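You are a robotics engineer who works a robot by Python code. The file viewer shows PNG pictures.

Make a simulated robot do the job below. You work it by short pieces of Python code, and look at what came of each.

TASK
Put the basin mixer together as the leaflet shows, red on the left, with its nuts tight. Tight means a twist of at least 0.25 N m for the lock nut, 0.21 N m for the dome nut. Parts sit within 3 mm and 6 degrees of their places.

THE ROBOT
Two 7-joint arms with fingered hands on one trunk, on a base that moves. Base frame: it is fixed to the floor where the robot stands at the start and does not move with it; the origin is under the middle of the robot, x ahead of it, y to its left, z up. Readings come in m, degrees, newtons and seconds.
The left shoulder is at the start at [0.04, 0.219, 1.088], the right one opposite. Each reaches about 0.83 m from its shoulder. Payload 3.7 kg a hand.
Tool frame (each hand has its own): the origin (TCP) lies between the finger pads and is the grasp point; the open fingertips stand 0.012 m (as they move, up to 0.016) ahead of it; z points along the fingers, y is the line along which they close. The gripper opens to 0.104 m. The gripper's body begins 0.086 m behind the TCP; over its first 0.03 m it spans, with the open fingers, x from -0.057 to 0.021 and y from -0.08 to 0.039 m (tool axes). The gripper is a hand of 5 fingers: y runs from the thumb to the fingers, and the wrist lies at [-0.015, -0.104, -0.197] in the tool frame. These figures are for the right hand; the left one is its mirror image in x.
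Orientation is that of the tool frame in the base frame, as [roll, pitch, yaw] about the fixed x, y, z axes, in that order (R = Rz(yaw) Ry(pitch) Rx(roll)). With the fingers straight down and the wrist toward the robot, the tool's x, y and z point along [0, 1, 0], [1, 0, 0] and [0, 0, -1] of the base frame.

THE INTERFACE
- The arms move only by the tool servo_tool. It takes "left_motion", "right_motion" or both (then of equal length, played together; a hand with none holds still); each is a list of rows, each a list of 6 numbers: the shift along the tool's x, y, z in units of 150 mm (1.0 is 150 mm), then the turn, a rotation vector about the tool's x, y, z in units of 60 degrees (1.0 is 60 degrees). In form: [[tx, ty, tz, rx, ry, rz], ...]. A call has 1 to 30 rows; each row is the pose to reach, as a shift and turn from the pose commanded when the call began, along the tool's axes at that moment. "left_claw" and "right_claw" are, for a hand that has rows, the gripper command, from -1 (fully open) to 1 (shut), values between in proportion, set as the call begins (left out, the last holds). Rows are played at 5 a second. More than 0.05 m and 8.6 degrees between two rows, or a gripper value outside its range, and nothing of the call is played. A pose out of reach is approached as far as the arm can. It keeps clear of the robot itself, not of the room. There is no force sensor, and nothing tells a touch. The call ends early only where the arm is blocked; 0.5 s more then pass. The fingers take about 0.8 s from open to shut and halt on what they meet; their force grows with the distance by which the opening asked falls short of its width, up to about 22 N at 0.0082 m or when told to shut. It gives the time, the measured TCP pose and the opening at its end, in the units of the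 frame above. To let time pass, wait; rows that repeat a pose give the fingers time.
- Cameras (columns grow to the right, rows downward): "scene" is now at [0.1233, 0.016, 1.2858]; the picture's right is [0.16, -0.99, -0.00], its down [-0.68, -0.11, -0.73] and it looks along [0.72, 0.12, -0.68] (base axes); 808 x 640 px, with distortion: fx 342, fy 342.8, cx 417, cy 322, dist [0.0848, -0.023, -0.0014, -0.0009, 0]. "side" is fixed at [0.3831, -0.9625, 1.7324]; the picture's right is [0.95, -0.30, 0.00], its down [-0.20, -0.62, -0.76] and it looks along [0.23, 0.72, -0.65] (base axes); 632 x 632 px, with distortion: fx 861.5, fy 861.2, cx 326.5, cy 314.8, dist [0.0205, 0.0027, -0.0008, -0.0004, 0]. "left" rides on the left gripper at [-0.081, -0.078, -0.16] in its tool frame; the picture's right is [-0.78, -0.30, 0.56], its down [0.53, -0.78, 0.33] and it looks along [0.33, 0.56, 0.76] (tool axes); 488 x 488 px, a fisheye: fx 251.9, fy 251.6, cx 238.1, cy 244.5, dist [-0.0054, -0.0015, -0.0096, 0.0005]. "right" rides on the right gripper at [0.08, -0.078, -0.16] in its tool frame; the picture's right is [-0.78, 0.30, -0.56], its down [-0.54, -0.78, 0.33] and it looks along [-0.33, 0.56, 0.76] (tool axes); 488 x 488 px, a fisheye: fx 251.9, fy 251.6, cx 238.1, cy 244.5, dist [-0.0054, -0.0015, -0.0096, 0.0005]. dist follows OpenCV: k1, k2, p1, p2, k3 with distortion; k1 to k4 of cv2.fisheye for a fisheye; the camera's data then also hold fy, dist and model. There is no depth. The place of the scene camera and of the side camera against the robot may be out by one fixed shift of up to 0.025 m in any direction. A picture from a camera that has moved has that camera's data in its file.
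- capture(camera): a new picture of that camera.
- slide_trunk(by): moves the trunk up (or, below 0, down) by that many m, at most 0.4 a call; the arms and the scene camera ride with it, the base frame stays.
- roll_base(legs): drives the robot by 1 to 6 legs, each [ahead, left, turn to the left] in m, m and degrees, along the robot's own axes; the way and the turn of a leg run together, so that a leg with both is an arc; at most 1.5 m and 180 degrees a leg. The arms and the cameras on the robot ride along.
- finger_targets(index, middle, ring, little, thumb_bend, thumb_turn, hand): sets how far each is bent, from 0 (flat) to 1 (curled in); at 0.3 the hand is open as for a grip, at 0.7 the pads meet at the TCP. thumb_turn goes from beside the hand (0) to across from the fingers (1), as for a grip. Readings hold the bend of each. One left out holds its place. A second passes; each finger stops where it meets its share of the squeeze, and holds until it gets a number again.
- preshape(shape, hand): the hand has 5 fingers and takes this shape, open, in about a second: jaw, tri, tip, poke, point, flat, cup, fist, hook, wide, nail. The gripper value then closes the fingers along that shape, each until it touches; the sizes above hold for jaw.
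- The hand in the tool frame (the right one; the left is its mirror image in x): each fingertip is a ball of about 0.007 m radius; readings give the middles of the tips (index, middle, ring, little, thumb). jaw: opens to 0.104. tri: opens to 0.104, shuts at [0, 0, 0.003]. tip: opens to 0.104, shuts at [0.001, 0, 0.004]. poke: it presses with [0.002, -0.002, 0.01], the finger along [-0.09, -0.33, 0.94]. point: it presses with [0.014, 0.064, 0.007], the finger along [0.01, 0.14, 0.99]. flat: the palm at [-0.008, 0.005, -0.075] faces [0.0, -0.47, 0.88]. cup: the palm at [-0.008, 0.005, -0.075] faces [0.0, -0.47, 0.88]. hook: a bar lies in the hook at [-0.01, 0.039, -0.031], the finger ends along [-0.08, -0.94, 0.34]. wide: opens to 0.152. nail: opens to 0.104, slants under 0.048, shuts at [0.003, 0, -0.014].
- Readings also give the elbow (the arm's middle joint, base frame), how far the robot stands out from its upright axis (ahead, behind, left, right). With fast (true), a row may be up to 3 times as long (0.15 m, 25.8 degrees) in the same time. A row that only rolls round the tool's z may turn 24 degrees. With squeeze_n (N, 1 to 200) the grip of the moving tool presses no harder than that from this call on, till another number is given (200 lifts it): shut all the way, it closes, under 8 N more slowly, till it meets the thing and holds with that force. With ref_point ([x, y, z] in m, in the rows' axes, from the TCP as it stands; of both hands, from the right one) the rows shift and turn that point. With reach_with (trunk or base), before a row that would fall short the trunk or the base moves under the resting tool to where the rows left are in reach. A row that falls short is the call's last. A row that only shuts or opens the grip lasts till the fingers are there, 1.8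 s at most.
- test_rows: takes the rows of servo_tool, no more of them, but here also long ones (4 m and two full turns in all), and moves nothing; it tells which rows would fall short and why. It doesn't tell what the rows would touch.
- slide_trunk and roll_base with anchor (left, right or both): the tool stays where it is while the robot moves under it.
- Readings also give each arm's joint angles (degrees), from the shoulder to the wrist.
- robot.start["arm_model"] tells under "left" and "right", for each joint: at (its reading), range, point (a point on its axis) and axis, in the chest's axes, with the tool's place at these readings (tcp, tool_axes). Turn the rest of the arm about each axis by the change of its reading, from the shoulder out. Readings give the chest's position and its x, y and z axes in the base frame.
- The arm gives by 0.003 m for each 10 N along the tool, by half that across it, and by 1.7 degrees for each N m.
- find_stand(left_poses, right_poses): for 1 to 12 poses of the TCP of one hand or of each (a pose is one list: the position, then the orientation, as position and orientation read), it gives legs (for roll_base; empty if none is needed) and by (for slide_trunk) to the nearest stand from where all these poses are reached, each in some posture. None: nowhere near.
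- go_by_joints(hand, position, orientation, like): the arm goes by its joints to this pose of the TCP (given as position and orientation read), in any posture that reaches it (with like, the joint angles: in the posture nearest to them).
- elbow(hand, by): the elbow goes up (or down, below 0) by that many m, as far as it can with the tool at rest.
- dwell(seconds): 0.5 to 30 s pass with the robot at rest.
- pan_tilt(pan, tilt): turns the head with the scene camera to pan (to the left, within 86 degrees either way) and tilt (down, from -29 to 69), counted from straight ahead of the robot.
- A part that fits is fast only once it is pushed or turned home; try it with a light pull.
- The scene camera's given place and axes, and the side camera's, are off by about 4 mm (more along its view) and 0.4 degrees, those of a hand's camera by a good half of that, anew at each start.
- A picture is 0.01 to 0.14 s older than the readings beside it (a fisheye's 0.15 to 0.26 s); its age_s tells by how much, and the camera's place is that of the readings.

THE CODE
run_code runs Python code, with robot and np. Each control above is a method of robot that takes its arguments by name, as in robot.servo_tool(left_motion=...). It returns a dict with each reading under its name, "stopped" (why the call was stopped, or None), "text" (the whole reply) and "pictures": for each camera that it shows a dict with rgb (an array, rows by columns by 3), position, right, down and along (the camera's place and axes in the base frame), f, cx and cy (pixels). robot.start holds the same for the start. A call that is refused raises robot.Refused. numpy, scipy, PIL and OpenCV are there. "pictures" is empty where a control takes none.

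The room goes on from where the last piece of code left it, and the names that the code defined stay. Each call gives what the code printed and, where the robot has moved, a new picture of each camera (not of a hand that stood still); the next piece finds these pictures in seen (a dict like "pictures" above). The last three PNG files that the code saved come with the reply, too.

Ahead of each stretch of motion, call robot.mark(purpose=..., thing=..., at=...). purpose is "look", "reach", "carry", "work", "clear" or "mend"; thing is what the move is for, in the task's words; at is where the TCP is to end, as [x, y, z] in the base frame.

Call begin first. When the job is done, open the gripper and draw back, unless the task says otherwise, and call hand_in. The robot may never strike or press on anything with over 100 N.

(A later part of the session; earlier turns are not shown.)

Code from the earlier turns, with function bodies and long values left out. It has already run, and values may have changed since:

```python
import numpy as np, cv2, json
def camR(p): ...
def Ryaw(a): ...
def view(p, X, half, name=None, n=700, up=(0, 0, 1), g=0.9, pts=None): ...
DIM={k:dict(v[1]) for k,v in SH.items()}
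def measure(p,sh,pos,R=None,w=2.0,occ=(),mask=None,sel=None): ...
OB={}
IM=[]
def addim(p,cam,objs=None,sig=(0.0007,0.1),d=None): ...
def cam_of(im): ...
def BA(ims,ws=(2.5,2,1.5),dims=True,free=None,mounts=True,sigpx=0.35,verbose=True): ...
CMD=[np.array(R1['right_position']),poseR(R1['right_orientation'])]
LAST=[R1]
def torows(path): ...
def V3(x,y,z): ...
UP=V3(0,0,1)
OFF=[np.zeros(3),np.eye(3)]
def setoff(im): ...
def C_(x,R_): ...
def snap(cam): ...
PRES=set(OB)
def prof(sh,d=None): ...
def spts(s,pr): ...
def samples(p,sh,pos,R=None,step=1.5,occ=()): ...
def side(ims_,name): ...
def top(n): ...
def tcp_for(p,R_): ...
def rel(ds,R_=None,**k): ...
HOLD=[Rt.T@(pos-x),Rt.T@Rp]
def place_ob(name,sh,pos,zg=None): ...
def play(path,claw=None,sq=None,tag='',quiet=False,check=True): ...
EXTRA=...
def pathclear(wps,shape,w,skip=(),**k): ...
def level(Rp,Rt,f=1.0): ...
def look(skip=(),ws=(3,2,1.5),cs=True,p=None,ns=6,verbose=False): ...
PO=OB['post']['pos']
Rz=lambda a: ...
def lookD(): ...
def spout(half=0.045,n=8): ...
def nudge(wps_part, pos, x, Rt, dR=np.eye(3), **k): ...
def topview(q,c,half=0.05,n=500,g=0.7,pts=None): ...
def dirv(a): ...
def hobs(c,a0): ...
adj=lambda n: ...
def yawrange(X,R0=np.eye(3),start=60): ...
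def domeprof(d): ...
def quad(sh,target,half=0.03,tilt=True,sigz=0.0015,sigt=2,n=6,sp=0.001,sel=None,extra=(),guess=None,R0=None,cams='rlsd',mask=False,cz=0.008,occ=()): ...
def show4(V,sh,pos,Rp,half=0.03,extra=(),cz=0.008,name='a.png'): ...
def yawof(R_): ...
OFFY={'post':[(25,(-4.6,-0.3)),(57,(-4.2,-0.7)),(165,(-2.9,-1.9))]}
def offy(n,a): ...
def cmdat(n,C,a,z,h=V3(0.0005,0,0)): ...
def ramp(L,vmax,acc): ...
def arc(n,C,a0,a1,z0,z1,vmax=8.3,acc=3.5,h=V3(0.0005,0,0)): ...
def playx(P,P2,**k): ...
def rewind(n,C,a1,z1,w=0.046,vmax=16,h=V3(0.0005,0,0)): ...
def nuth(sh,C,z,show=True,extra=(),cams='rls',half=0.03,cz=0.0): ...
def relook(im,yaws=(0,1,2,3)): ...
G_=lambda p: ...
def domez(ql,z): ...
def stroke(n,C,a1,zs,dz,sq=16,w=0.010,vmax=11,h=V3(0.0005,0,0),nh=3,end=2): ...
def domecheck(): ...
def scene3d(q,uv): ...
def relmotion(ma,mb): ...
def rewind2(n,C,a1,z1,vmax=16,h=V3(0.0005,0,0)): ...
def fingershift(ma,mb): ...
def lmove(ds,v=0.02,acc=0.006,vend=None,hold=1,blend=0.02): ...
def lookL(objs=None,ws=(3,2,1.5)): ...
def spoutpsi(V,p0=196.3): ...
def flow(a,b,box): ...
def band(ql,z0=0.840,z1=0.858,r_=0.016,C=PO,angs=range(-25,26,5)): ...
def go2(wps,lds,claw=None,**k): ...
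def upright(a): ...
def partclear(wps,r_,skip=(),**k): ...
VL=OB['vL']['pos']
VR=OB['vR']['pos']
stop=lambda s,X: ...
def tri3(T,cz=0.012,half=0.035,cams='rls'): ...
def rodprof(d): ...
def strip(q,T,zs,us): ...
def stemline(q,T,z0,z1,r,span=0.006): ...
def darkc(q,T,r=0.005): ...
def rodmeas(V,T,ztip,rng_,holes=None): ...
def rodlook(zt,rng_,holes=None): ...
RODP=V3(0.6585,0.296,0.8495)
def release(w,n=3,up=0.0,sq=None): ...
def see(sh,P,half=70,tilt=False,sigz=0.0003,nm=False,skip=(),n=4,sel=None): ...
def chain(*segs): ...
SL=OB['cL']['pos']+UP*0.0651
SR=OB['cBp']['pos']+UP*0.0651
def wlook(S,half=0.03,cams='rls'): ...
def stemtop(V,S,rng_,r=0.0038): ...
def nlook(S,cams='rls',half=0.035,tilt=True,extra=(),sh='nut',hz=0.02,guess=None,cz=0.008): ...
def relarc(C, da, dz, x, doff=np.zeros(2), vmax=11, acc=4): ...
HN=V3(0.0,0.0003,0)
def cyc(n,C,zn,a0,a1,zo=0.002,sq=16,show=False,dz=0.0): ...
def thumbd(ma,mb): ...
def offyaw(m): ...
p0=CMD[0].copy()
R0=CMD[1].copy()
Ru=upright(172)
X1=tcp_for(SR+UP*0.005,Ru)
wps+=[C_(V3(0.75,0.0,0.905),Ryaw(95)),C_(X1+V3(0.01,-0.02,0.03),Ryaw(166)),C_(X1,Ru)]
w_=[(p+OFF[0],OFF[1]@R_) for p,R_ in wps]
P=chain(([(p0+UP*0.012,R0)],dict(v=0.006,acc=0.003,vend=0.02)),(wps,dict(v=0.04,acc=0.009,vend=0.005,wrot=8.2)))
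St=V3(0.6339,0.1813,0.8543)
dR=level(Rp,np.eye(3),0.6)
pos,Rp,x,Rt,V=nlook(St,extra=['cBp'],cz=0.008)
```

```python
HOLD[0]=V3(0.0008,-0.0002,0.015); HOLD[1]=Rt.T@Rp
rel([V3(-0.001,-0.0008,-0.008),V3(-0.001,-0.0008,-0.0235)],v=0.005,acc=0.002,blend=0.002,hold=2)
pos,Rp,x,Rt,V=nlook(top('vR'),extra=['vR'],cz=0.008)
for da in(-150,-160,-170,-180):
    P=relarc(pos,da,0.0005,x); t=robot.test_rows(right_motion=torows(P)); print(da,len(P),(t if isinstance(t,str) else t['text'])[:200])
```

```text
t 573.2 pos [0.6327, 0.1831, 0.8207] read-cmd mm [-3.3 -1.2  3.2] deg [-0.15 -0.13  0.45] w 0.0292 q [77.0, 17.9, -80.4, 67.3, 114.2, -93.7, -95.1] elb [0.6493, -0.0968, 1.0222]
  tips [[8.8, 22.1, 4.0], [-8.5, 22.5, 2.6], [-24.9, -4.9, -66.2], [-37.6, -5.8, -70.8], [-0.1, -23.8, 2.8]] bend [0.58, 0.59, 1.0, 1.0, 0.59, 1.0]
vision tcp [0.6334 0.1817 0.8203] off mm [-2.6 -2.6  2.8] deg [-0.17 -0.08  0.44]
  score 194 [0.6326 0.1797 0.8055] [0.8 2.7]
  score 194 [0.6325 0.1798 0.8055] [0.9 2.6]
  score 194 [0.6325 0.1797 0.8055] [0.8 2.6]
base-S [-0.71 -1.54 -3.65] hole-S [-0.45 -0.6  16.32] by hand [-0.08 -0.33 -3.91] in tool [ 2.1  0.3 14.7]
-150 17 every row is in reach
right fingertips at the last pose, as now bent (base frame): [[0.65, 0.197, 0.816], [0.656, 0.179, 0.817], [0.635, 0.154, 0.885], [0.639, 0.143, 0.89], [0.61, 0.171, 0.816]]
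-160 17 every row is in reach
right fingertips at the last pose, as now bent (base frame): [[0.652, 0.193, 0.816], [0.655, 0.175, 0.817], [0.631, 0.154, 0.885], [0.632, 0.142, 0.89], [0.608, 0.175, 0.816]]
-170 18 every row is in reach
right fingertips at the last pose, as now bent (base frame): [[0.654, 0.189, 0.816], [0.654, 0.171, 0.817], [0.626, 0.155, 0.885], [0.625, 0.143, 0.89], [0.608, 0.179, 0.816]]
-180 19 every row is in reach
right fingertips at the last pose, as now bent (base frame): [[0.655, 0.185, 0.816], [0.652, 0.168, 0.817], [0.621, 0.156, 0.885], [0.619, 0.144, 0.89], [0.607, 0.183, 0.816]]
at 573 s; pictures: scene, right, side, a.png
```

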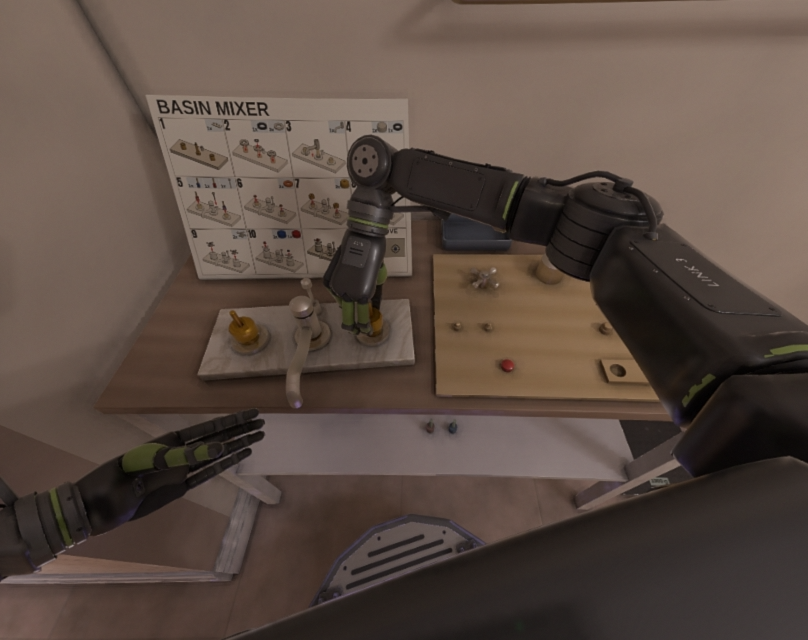

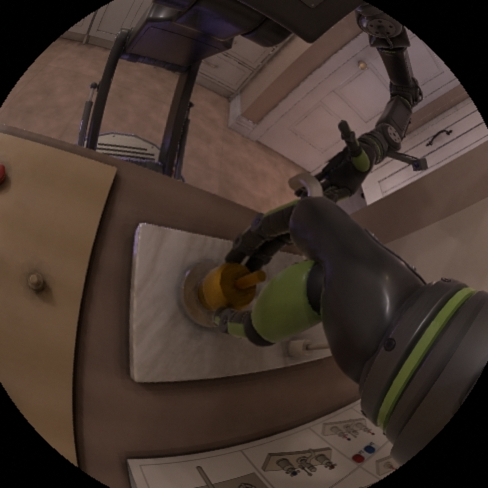

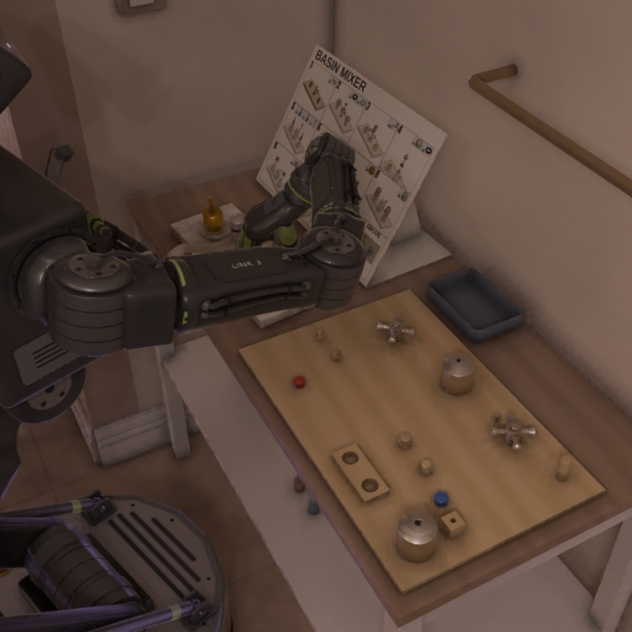

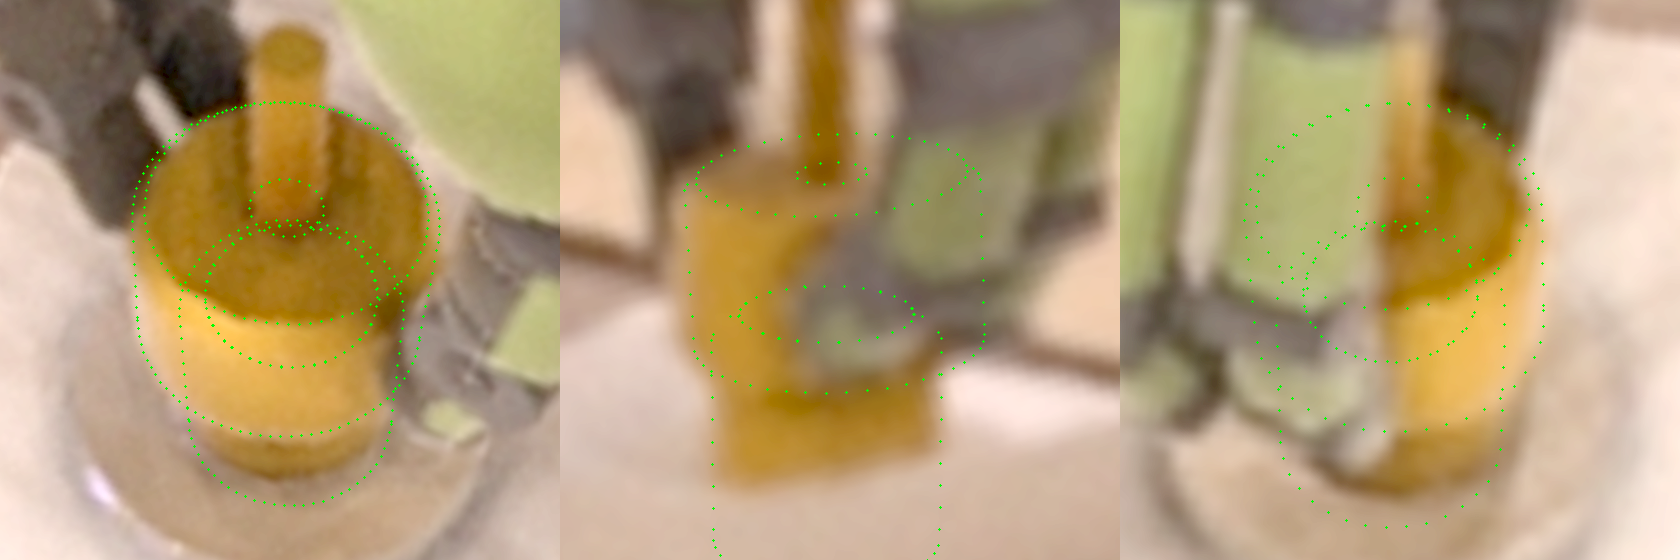

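```python
robot.mark(purpose='work',thing='second lock nut',at=x.tolist())
C=V3(0.6333,0.1813,0.805)
P=relarc(C,-170,0.0007,x,doff=np.array([-0.0007,0.0019]))
play(P+P[-1:]*2)
C=V3(0.6333,0.1813,0)
pos,x,Rt,V,m=nuth('nut',C,0.8042,cz=0.008); MS=[m]; zn=pos[2]; ZS=[zn]
```

```text
t 577.3 pos [0.6313, 0.1793, 0.8203] read-cmd mm [-5.3 -2.4  3.5] deg [ 0.43 -0.03  0.55] w 0.0301 q [73.5, 19.0, -85.9, 111.1, 39.0, -109.2, 108.7] elb [0.6449, -0.1085, 1.0006]
  tips [[7.9, 21.3, 4.3], [-8.5, 22.5, 2.6], [-24.9, -4.9, -66.2], [-37.6, -5.8, -70.8], [-0.9, -25.0, 2.5]] bend [0.58, 0.59, 1.0, 1.0, 0.58, 1.0]
nut z 804.32 mm xy [-0.2  0. ] in tool [ 0.3 -0.1 15.2] off [-3.7 -0.7  2.8] [0.63 0.12 0.54] w 0.0301 tips [[7.9, 21.3, 4.3], [-8.5, 22.5, 2.6], [-0.9, -25.0, 2.5]]
at 577 s; pictures: scene, right, side, a.png
```

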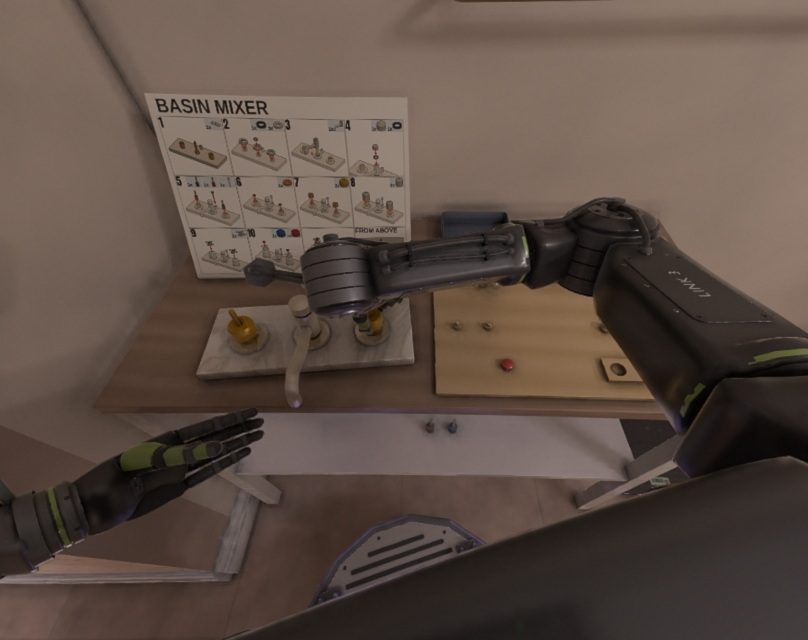

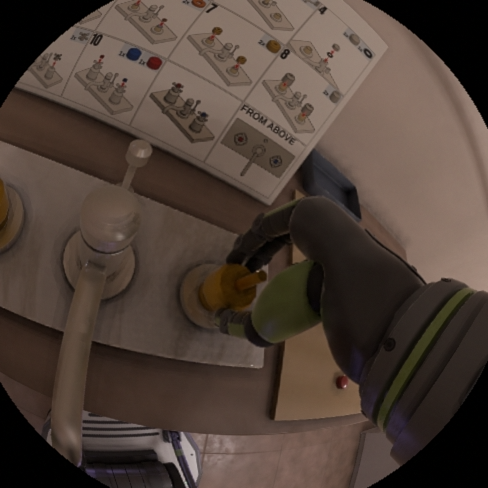

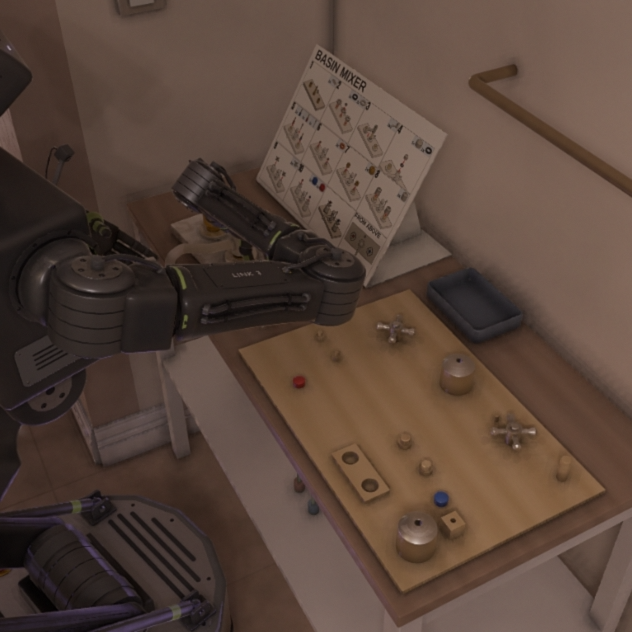

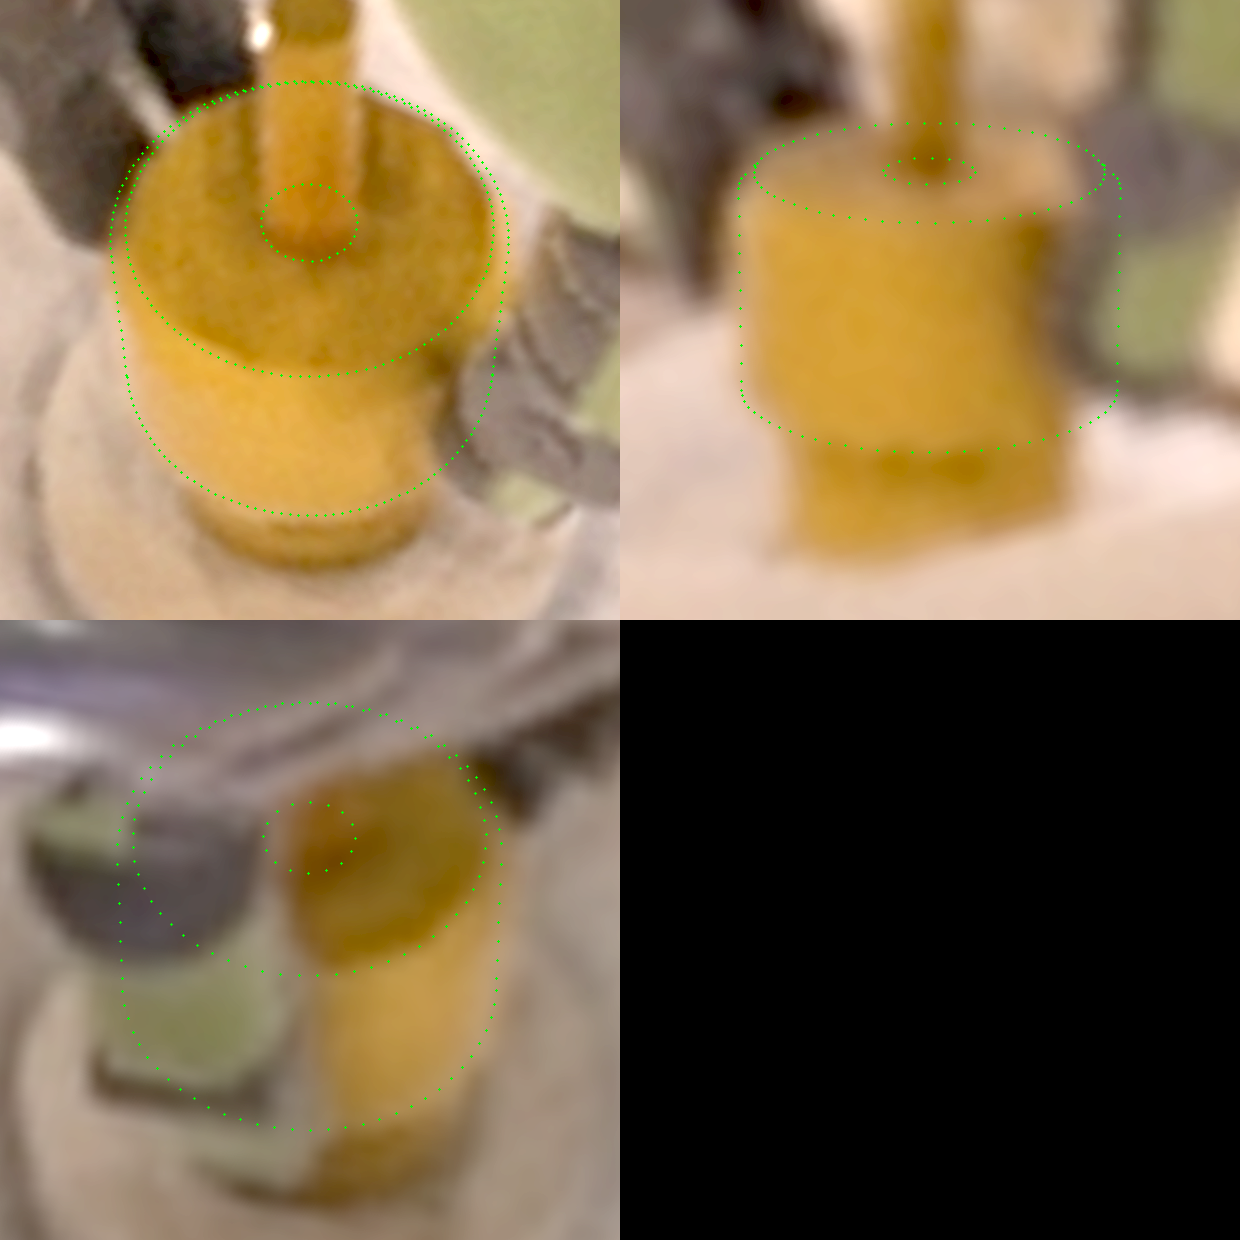

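```python
OFFY['vR']=[(-10,(-3.7,-0.7)),(5,(-3.7,-0.7)),(55,(-3.7,-0.4)),(110,(-3.4,-1.2)),(172,(-2.7,-2.4)),(185,(-2.7,-2.4))]
for i in range(5):
    pos,x,Rt,V,m=cyc('vR',C,zn,174,4,zo=0.0018,show=True,sq=200,dz=0.0006); dzz=zn-pos[2]; zn=pos[2]; ZS.append(zn)
    if dzz<0.00025 or np.abs(thumbd(MS[-2],MS[-1])[0])>=3 or offyaw(m)>0.9: break
print(np.round(ZS,5),LAST[0]['time_s'],LAST[0]['right_joint angles'])
```

```text
nut z 803.62 mm xy [-0.1 -0. ] in tool [ 0.4  0.5 15.8] off [-4.  -1.3  1.5] [ 0.39 -0.23  0.69] w 0.029 tips [[9.2, 21.6, 3.5], [-9.9, 21.5, 2.7], [1.6, -24.1, 2.8]]
[('index', [-0.8, -0.72], 0.98), ('middle', [0.14, 0.24], 0.98), ('thumb', [-0.31, -1.15], 0.93), ('palm', [0.97, 0.89], 0.98)]
nut z 803.14 mm xy [-0.3  0.1] in tool [ 0.3  0.1 15.6] off [-3.8 -1.   1.5] [ 0.33 -0.32  0.58] w 0.0284 tips [[8.8, 22.7, 4.2], [-9.2, 20.8, 3.2], [-1.6, -23.5, 3.1]]
[('index', [0.46, -0.02], 0.98), ('middle', [0.01, 0.67], 0.99), ('thumb', [2.35, 0.46], 0.97), ('palm', [0.18, 0.18], 0.99)]
nut z 802.54 mm xy [-0.3  0.2] in tool [-0.   0.  15.9] off [-3.7 -0.5  1.6] [ 0.09 -0.14  0.67] w 0.0289 tips [[9.2, 21.4, 4.2], [-8.8, 21.1, 2.3], [-1.3, -24.0, 3.1]]
[('index', [-0.33, 0.78], 0.99), ('middle', [-0.65, -0.68], 0.95), ('thumb', [-0.28, 0.54], 0.96), ('palm', [0.22, 0.06], 0.99)]
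nut z 801.43 mm xy [-0.   0.1] in tool [-0.   0.5 16.3] off [-3.9 -0.6  1.6] [0.25 0.08 0.77] w 0.0274 tips [[9.9, 22.2, 3.9], [-10.6, 20.3, 3.2], [-0.1, -23.7, 2.5]]
[('index', [-0.33, -0.66], 0.99), ('middle', [0.26, 1.32], 0.97), ('thumb', [-0.83, -0.99], 0.95), ('palm', [0.74, 0.57], 0.99)]
nut z 800.98 mm xy [0.  0.3] in tool [-0.1 -0.  15.7] off [-3.3 -0.4  1.6] [ 0.3  -0.09  0.66] w 0.025 tips [[9.9, 21.3, 3.8], [-9.1, 19.2, 4.0], [-1.9, -23.9, 2.3]]
[('index', [-0.56, 1.12], 0.96), ('middle', [-1.18, -0.21], 0.95), ('thumb', [1.36, 1.17], 0.97), ('palm', [0.36, 0.13], 0.99)]
[0.8043 0.8036 0.8031 0.8025 0.8014 0.801 ] 626.0 [86.2, 19.3, -100.8, 111.0, 48.9, -96.8, 116.9]
at 626 s; pictures: scene, right, side, a.png
```

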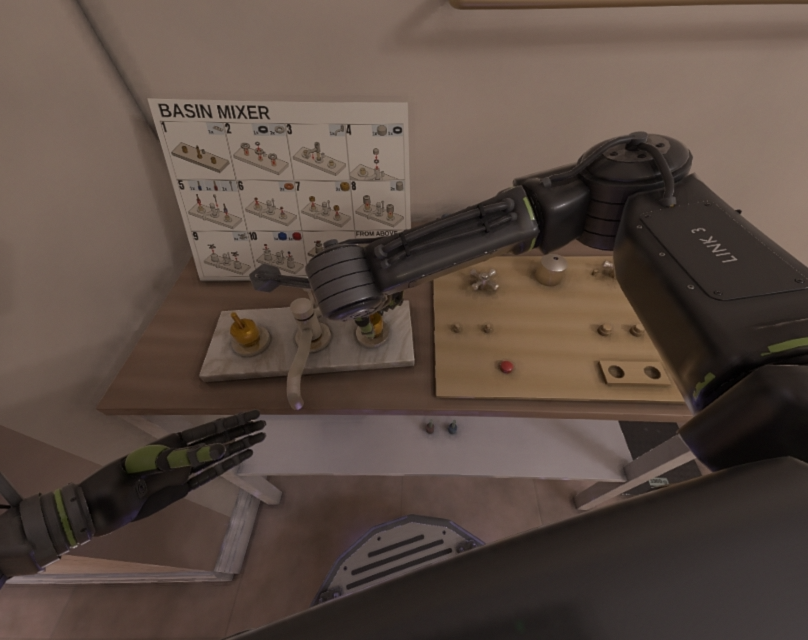

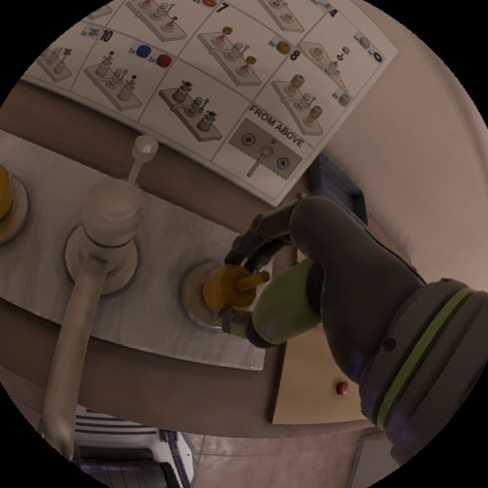

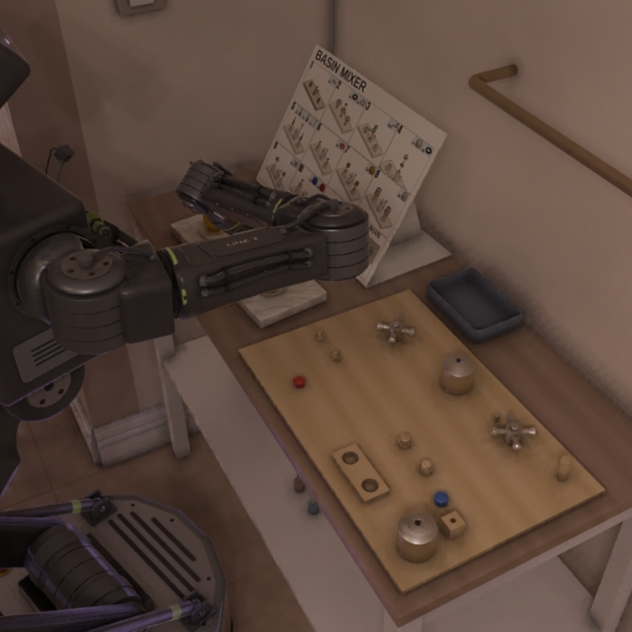

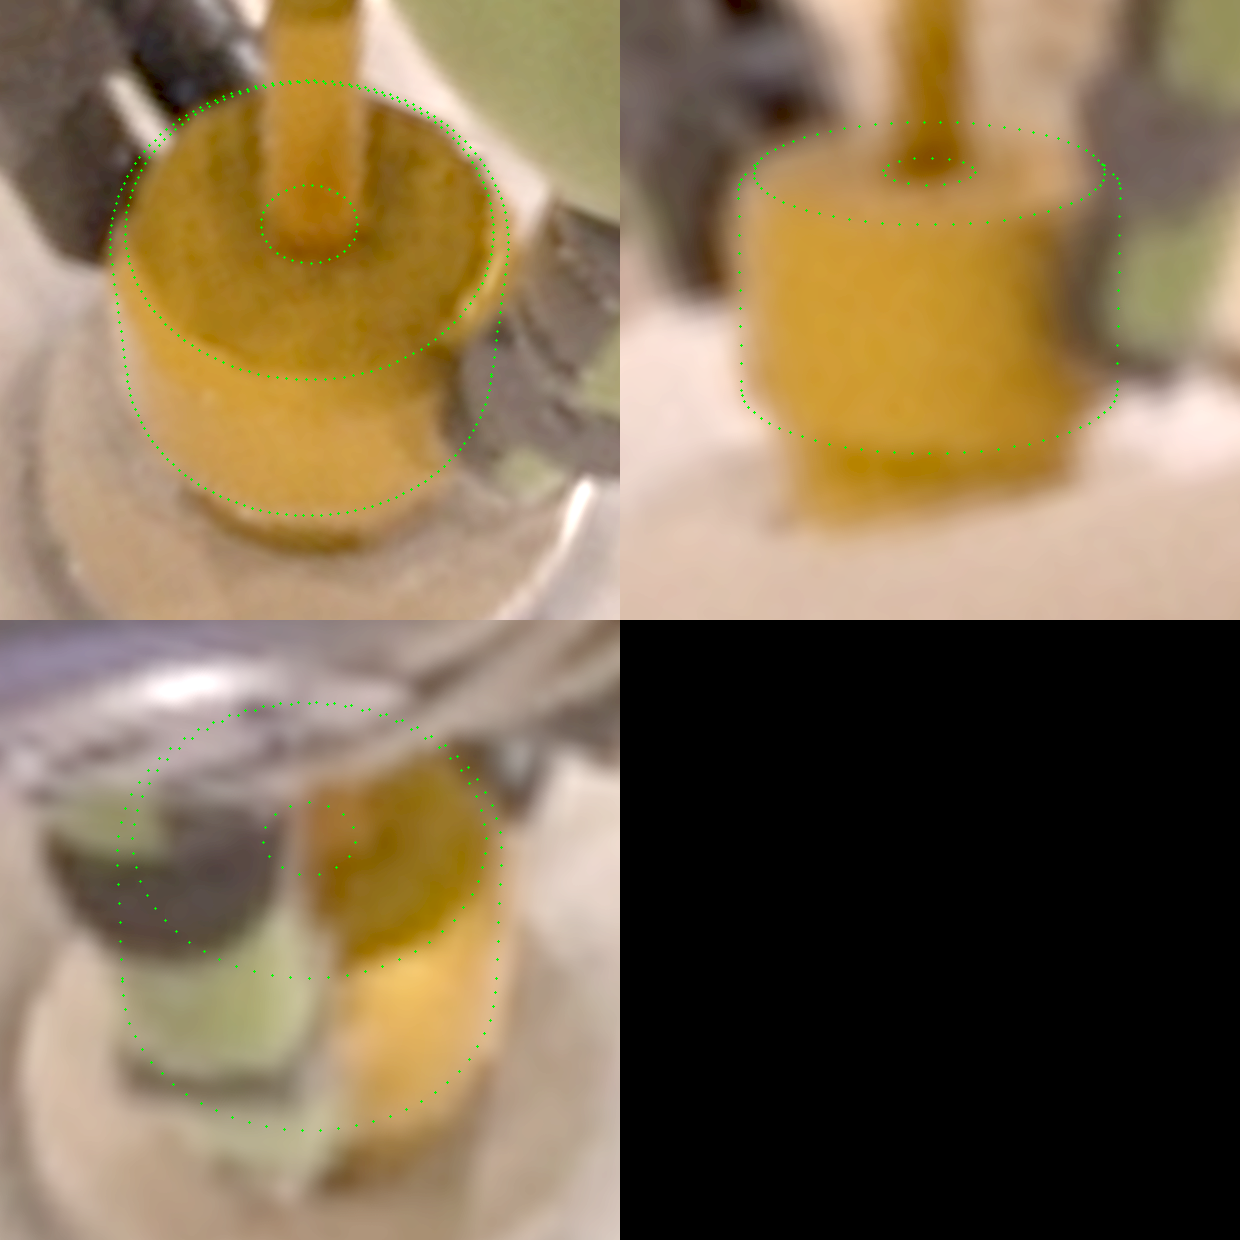

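```python
pos,x,Rt,V,m=cyc('vR',C,zn,174,4,zo=0.0018,show=False,sq=200,dz=0.0006); zn=pos[2]; ZS.append(zn)
ma=MS[-1]
release(0.049,n=2)
mb=look(); setoff(mb)
v=relmotion(ma,mb); print('twist about',-np.degrees(v[5])/1.7,'N m')
pos,x,Rt,V,m=nuth('nut',C,zn,cz=0.008)
```

```text
nut z 801.32 mm xy [-0.6  0. ] in tool [ 9.5 -5.8 14.8] off [ 2.3 -9.7  1.6] [-0.19 -0.34  0.19] w 0.0154 tips [[8.8, 17.8, 4.8], [-9.1, 15.2, 2.0], [-12.2, -16.4, 1.9]]
[('index', [-2.16, 3.87], 0.96), ('middle', [15.36, -4.93], 0.8), ('thumb', [13.6, -6.99], 0.83), ('palm', [-1.73, -1.96], 0.97)]
vision tcp [0.6355 0.1774 0.8162] off mm [-1.2 -4.5  1.6] deg [-0.1   0.11  0.45]
n 199 shift mm [-3.63  4.99  0.54] turn deg [0.03  0.373 0.316] sd [0.01  0.018 0.015] mad 0.05
twist about -0.18597152928568544 N m
nut z 801.26 mm xy [-0.8  0.3] in tool [ 4.5 -2.6 15.1] off [-1.2 -4.6  1.8] [-0.16  0.08  0.45] w 0.0495 tips [[9.5, 30.5, 3.7], [-8.4, 31.3, 4.0], [0.7, -32.8, 3.2]]
at 637 s; pictures: scene, right, side, a.png
```

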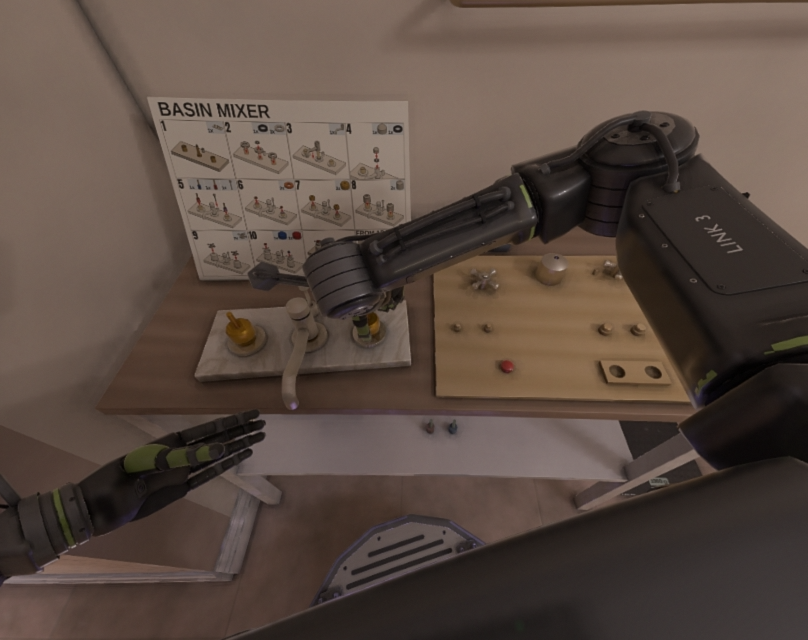

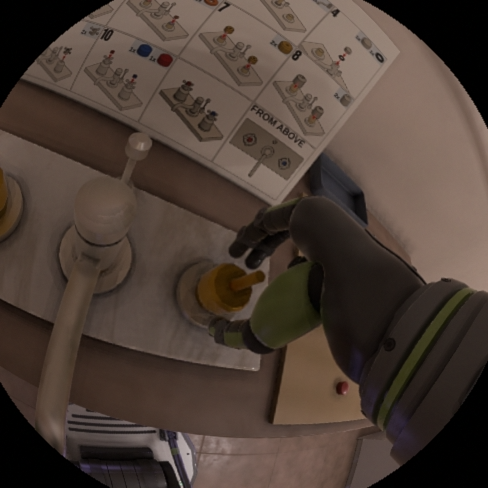

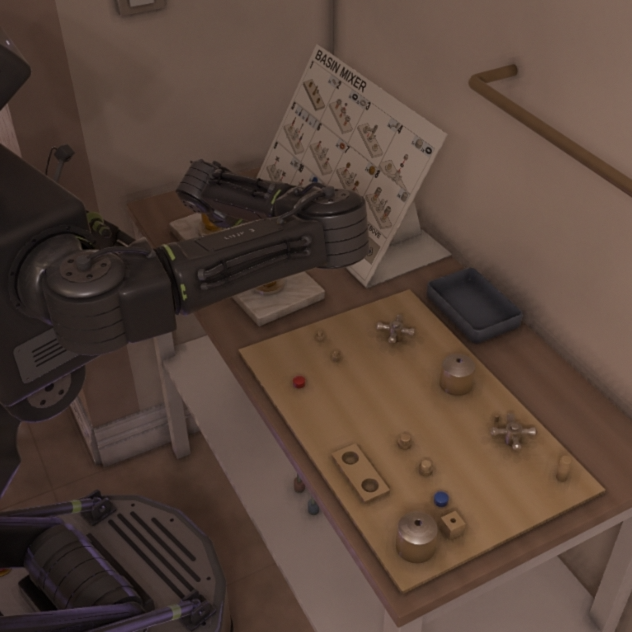

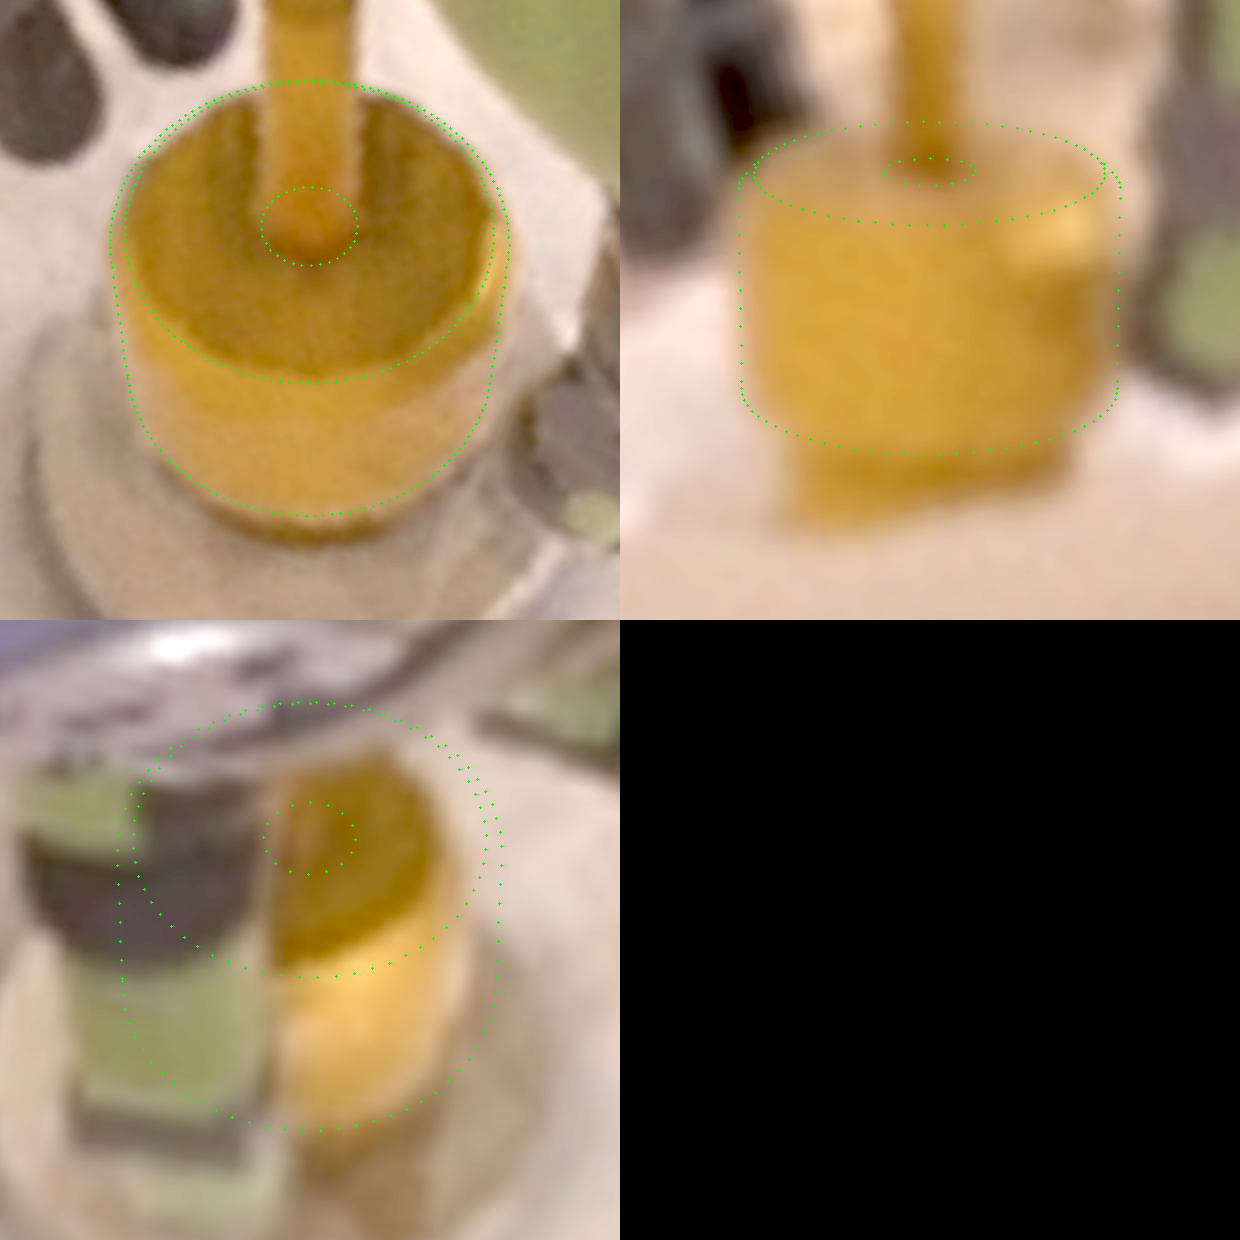

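```python
ONDECK=[n for n in OB if n in PRES and OB[n]['pos'][1]>0.1]; print(ONDECK)
place_ob('nR','nut',[0.6333,0.1813,0.8002]); PRES.discard('wR'); ONDECK=[n for n in OB if n in PRES and OB[n]['pos'][1]>0.1]
OFFDECK=lambda:[n for n in OB if n in PRES and OB[n]['pos'][1]<=0.1]
def fitdeck(views,t0=(0,0,0),ws=(3,2,1.5,1.2)):
    t=np.array(t0,float); c=OB['post']['pos']
    for w in ws:
        Q=Rz(np.degrees(t[2])); PP={n:c+Q@(OB[n]['pos']-c)+V3(t[0],t[1],0) for n in ONDECK}; Js=[];O=[];W=[]
        for q in views:
            for n in ONDECK:
                dd=PP[n]-q['position']; dn=np.linalg.norm(dd)
                if dd@camR(q)[:,2]<0.3*dn: continue
                occ=[(OB[k]['sh'],PP[k]) for k in ONDECK if k!=n and np.linalg.norm(np.cross(PP[k]+[0,0,.02]-q['position'],dd/dn))<0.08]
                m=measure(q,OB[n]['sh'],PP[n],Q,w=w,occ=occ)
                if m is None: continue
                r_=m['X']-c-V3(t[0],t[1],0); Js.append(np.c_[m['G'][:,:2],np.cross(r_,m['G'])[:,2]]); O.append(m['off']); W.append(np.clip(m['st']/10,0,1)**2*(m['st']>2.5)/0.35**2/4)
        J=np.vstack(Js); off=np.concatenate(O); wt=np.concatenate(W); x_=np.zeros(3)
        for it in range(6):
            e=off-J@x_; ww=wt/(1+(e/max(0.35,w*0.6/(it+1)))**2); x_=np.linalg.solve(J.T@(J*ww[:,None])+np.diag([1e4,1e4,1e2]),J.T@(ww*off))
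        t+=x_
    s=(wt*np.exp(-(off-J@x_)**2/0.5)).sum()*0.35**2*4
    return t,s
def statcam(cam,name,sig):
    p=snap(cam); im=addim(p,name,OFFDECK(),sig=sig); BA([im],ws=(2,1.5),dims=False,free=[],mounts=False,verbose=False); return im
iS=statcam('scene','scene1',(0.0012,0.15)); iD=statcam('side','side',(0.0003,0.03))
print('d',iS['d'].round(4),[im['d'].round(4) for im in IM if im['cam']=='scene1'][-6:-2])
Ls=[im for im in IM if im['cam']=='left']; print([ (im['d']*1e3).round(1) for im in Ls[-6:]])
iL=addim(snap('left'),'left',[],d=Ls[-3]['d'].copy())
for nm,vs in dict(s=[cam_of(iS)],d=[cam_of(iD)],l=[cam_of(iL)],sd=[cam_of(iS),cam_of(iD)],sdl=[cam_of(iS),cam_of(iD),cam_of(iL)]).items():
    R_=sorted([fitdeck(vs,t0) for t0 in((0,0,0),(-0.003,0.004,0),(-0.003,0.004,0.01),(-0.003,0.004,-0.01))],key=lambda r:-r[1]); t,s=R_[0]; print(nm,(t[:2]*1e3).round(2),np.degrees(t[2]).round(2),round(s))
```

```text
['vL', 'vR', 'post', 'guide', 'deck', 'fR', 'fC', 'fL', 'o1', 'hubP', 'o2', 'domeP', 'cL', 'cBp', 'wR', 'nL']
d [0.0002 0.0005 0.0001 0.0008 0.0007 0.0013] [array([-0.0002, -0.0001, -0.0006, -0.0005,  0.0009,  0.0003]), array([-0.0001, -0.0002, -0.0004, -0.0005,  0.0007,  0.0006]), array([-0.    , -0.0004, -0.0004, -0.001 ,  0.0007,  0.0005]), array([-0.0004,  0.0013,  0.0015,  0.0017,  0.0022,  0.0006])]
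[array([-0.5,  0. ,  0.6, -0.5, -0.5, -0.6]), array([-0.7,  0. ,  0.4, -0.2, -0.4, -1. ]), array([-0.7,  0.2,  0.3, -0.2,  0. , -0.4]), array([-0.7,  0. ,  0.4, -1. , -0.2, -1.1]), array([ 1.7,  2.9,  5.2,  0. , -0.2,  0.2]), array([ 1.2,  3.1,  5.4, -1.5,  1.1, -1.3])]
s [-1.35  5.45] -0.21 454
d [-1.49  5.74] -0.3 107
l [-1.14  5.92] -0.15 620
sd [-1.38  5.45] -0.25 560
sdl [-1.23  5.76] -0.21 1162
at 637 s; pictures: none, as the robot has not moved
```

```python
def movedeck(t):
    global SL,SR,PO,VL,VR,RODP
    c=OB['post']['pos'].copy(); Q=Rz(np.degrees(t[2])); f=lambda p:c+Q@(np.asarray(p,float)-c)+V3(t[0],t[1],0)
    for n in set(ONDECK)|{'wL','wR'}: OB[n]['pos']=f(OB[n]['pos'])
    DIM['deck']['psi']+=np.degrees(t[2])/0.2
    for k in('tubeP','rodP'): EXTRA[k]=[(f(np.r_[o[0][:2],c[2]])[:2],)+tuple(o[1:]) for o in EXTRA[k]]
    RODP=f(RODP); PO=OB['post']['pos'].copy(); VL=OB['vL']['pos'].copy(); VR=OB['vR']['pos'].copy()
    SL=OB['cL']['pos']+UP*0.0651; SR=OB['cBp']['pos']+UP*0.0651
movedeck((-0.00128,0.00565,np.radians(-0.21)))
print(PO,VL,VR,DIM['deck']['psi']*0.2)
C=VR*V3(1,1,0)
pos,x,Rt,V,m=nuth('nut',C,0.8003,cz=0.008); print(m['score'],IM[-2]['d'].round(4),IM[-1]['d'].round(4))
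side([view(V['r'],PO+UP*0.04,0.16,None,900,g=0.7,pts=np.vstack([spts(samples(V['r'],OB[n]['sh'],OB[n]['pos'],np.eye(3),step=3.0),prof(OB[n]['sh']))[0]+OB[n]['pos'] for n in('deck','fC','fR','nR','domeP','guide','hubP')])),view(V['l'],PO+UP*0.04,0.16,None,900,g=0.7)],'b.png')
```

```text
[0.6029 0.2848 0.7786] [0.5743 0.3827 0.7786] [0.6317 0.1868 0.7786] 16.375593051981802
nut z 800.84 mm xy [-0.6  0.3] in tool [ 4.3 -2.8 15.3] off [-2.6  1.   1.5] [0.01 0.1  0.41] w 0.0495 tips [[9.5, 30.5, 3.7], [-8.4, 31.3, 4.0], [0.7, -32.8, 3.2]]
587.1863687883193 [-0.0005  0.0003  0.0008  0.0002 -0.0014  0.0005] [ 0.0001  0.0004 -0.0001  0.0006  0.0007  0.0014]
at 637 s; pictures: a.png, b.png
```

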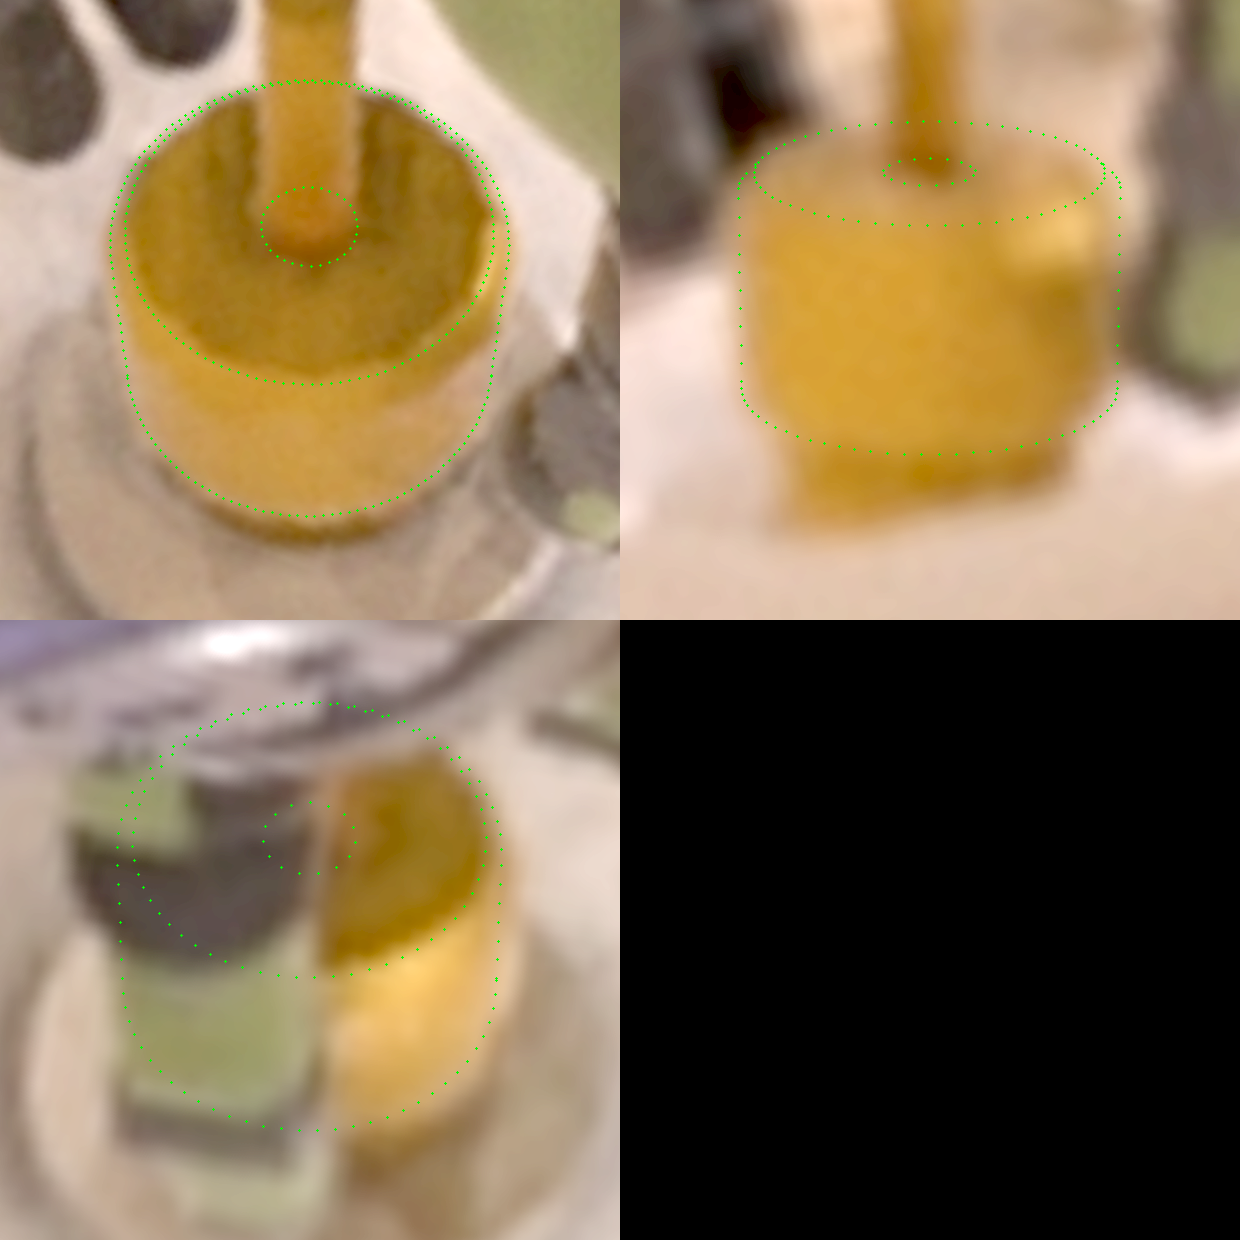

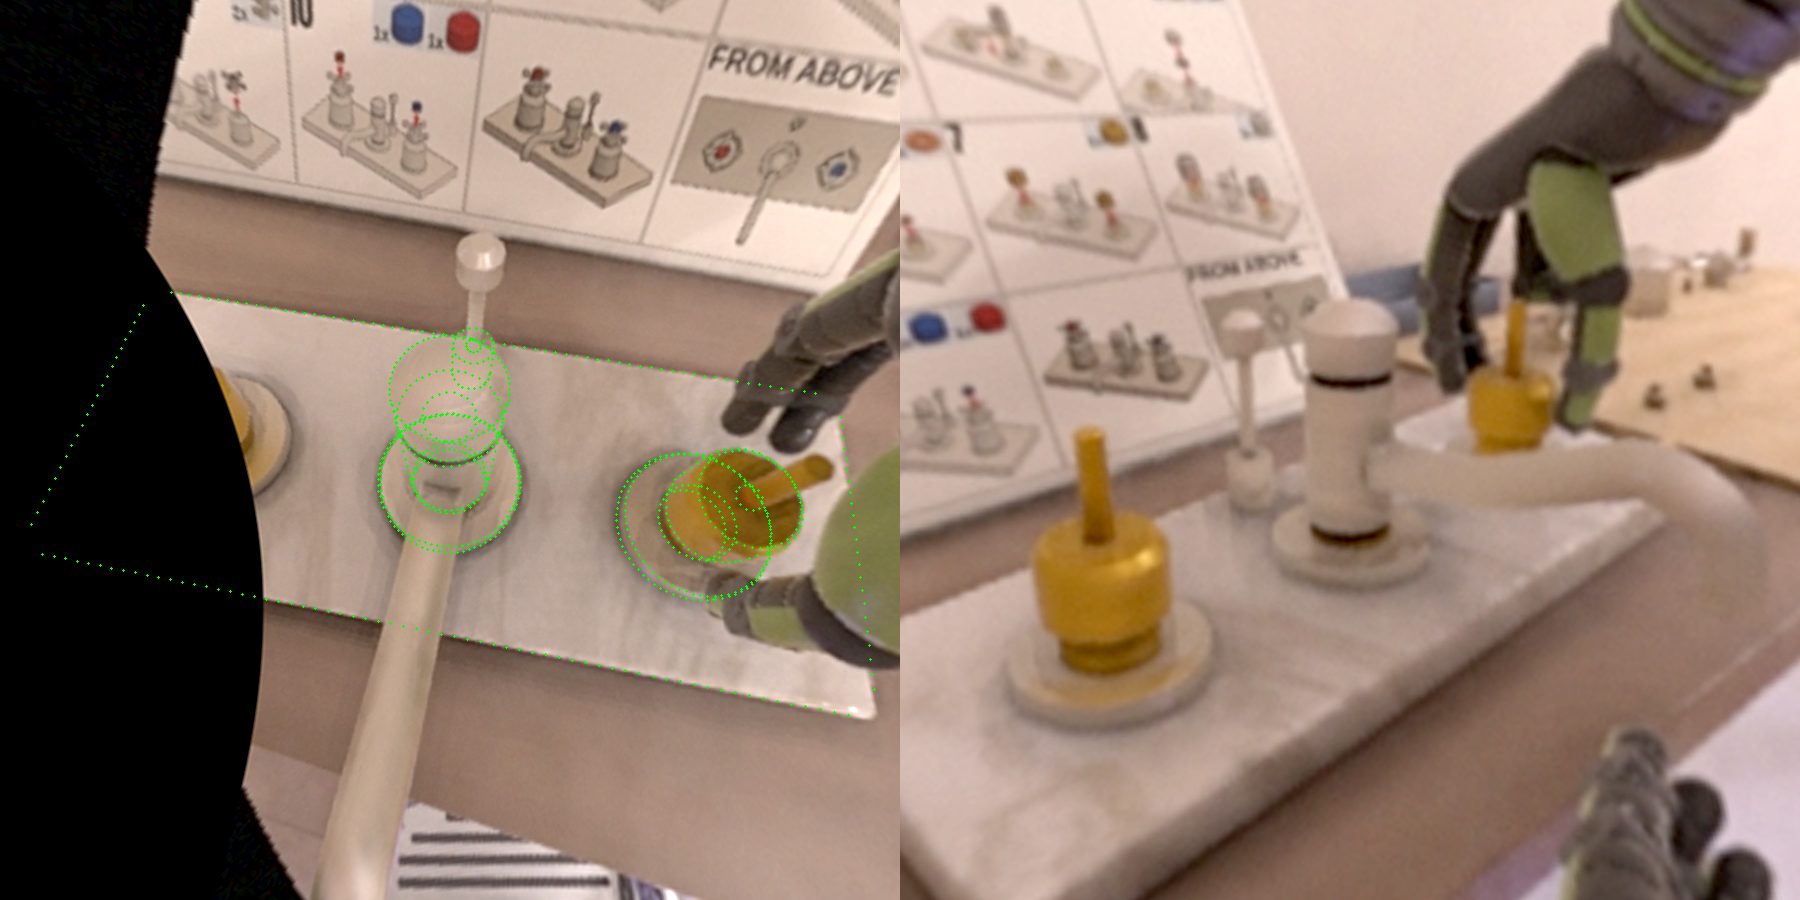

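```python
OB['nR']['pos'][2]=0.8006
robot.mark(purpose='work',thing='second lock nut',at=[C[0],C[1],0.816])
C=V3(0.6314,0.1869,0); zs=0.8006+0.0155-0.0015
rewind2('vR',C,66,zs,h=HN)
m=look(); x,Rt=setoff(m); print('nut in tool',(Rt.T@(C+UP*0.8006-x)*1e3).round(1))
```

```text
vision tcp [0.6319 0.186  0.8161] off mm [-3.  -1.2  1.5] deg [ 0.18 -0.14  0.39]
nut in tool [ 0.8  0.6 15.5]
at 639 s; pictures: scene, right, side
```

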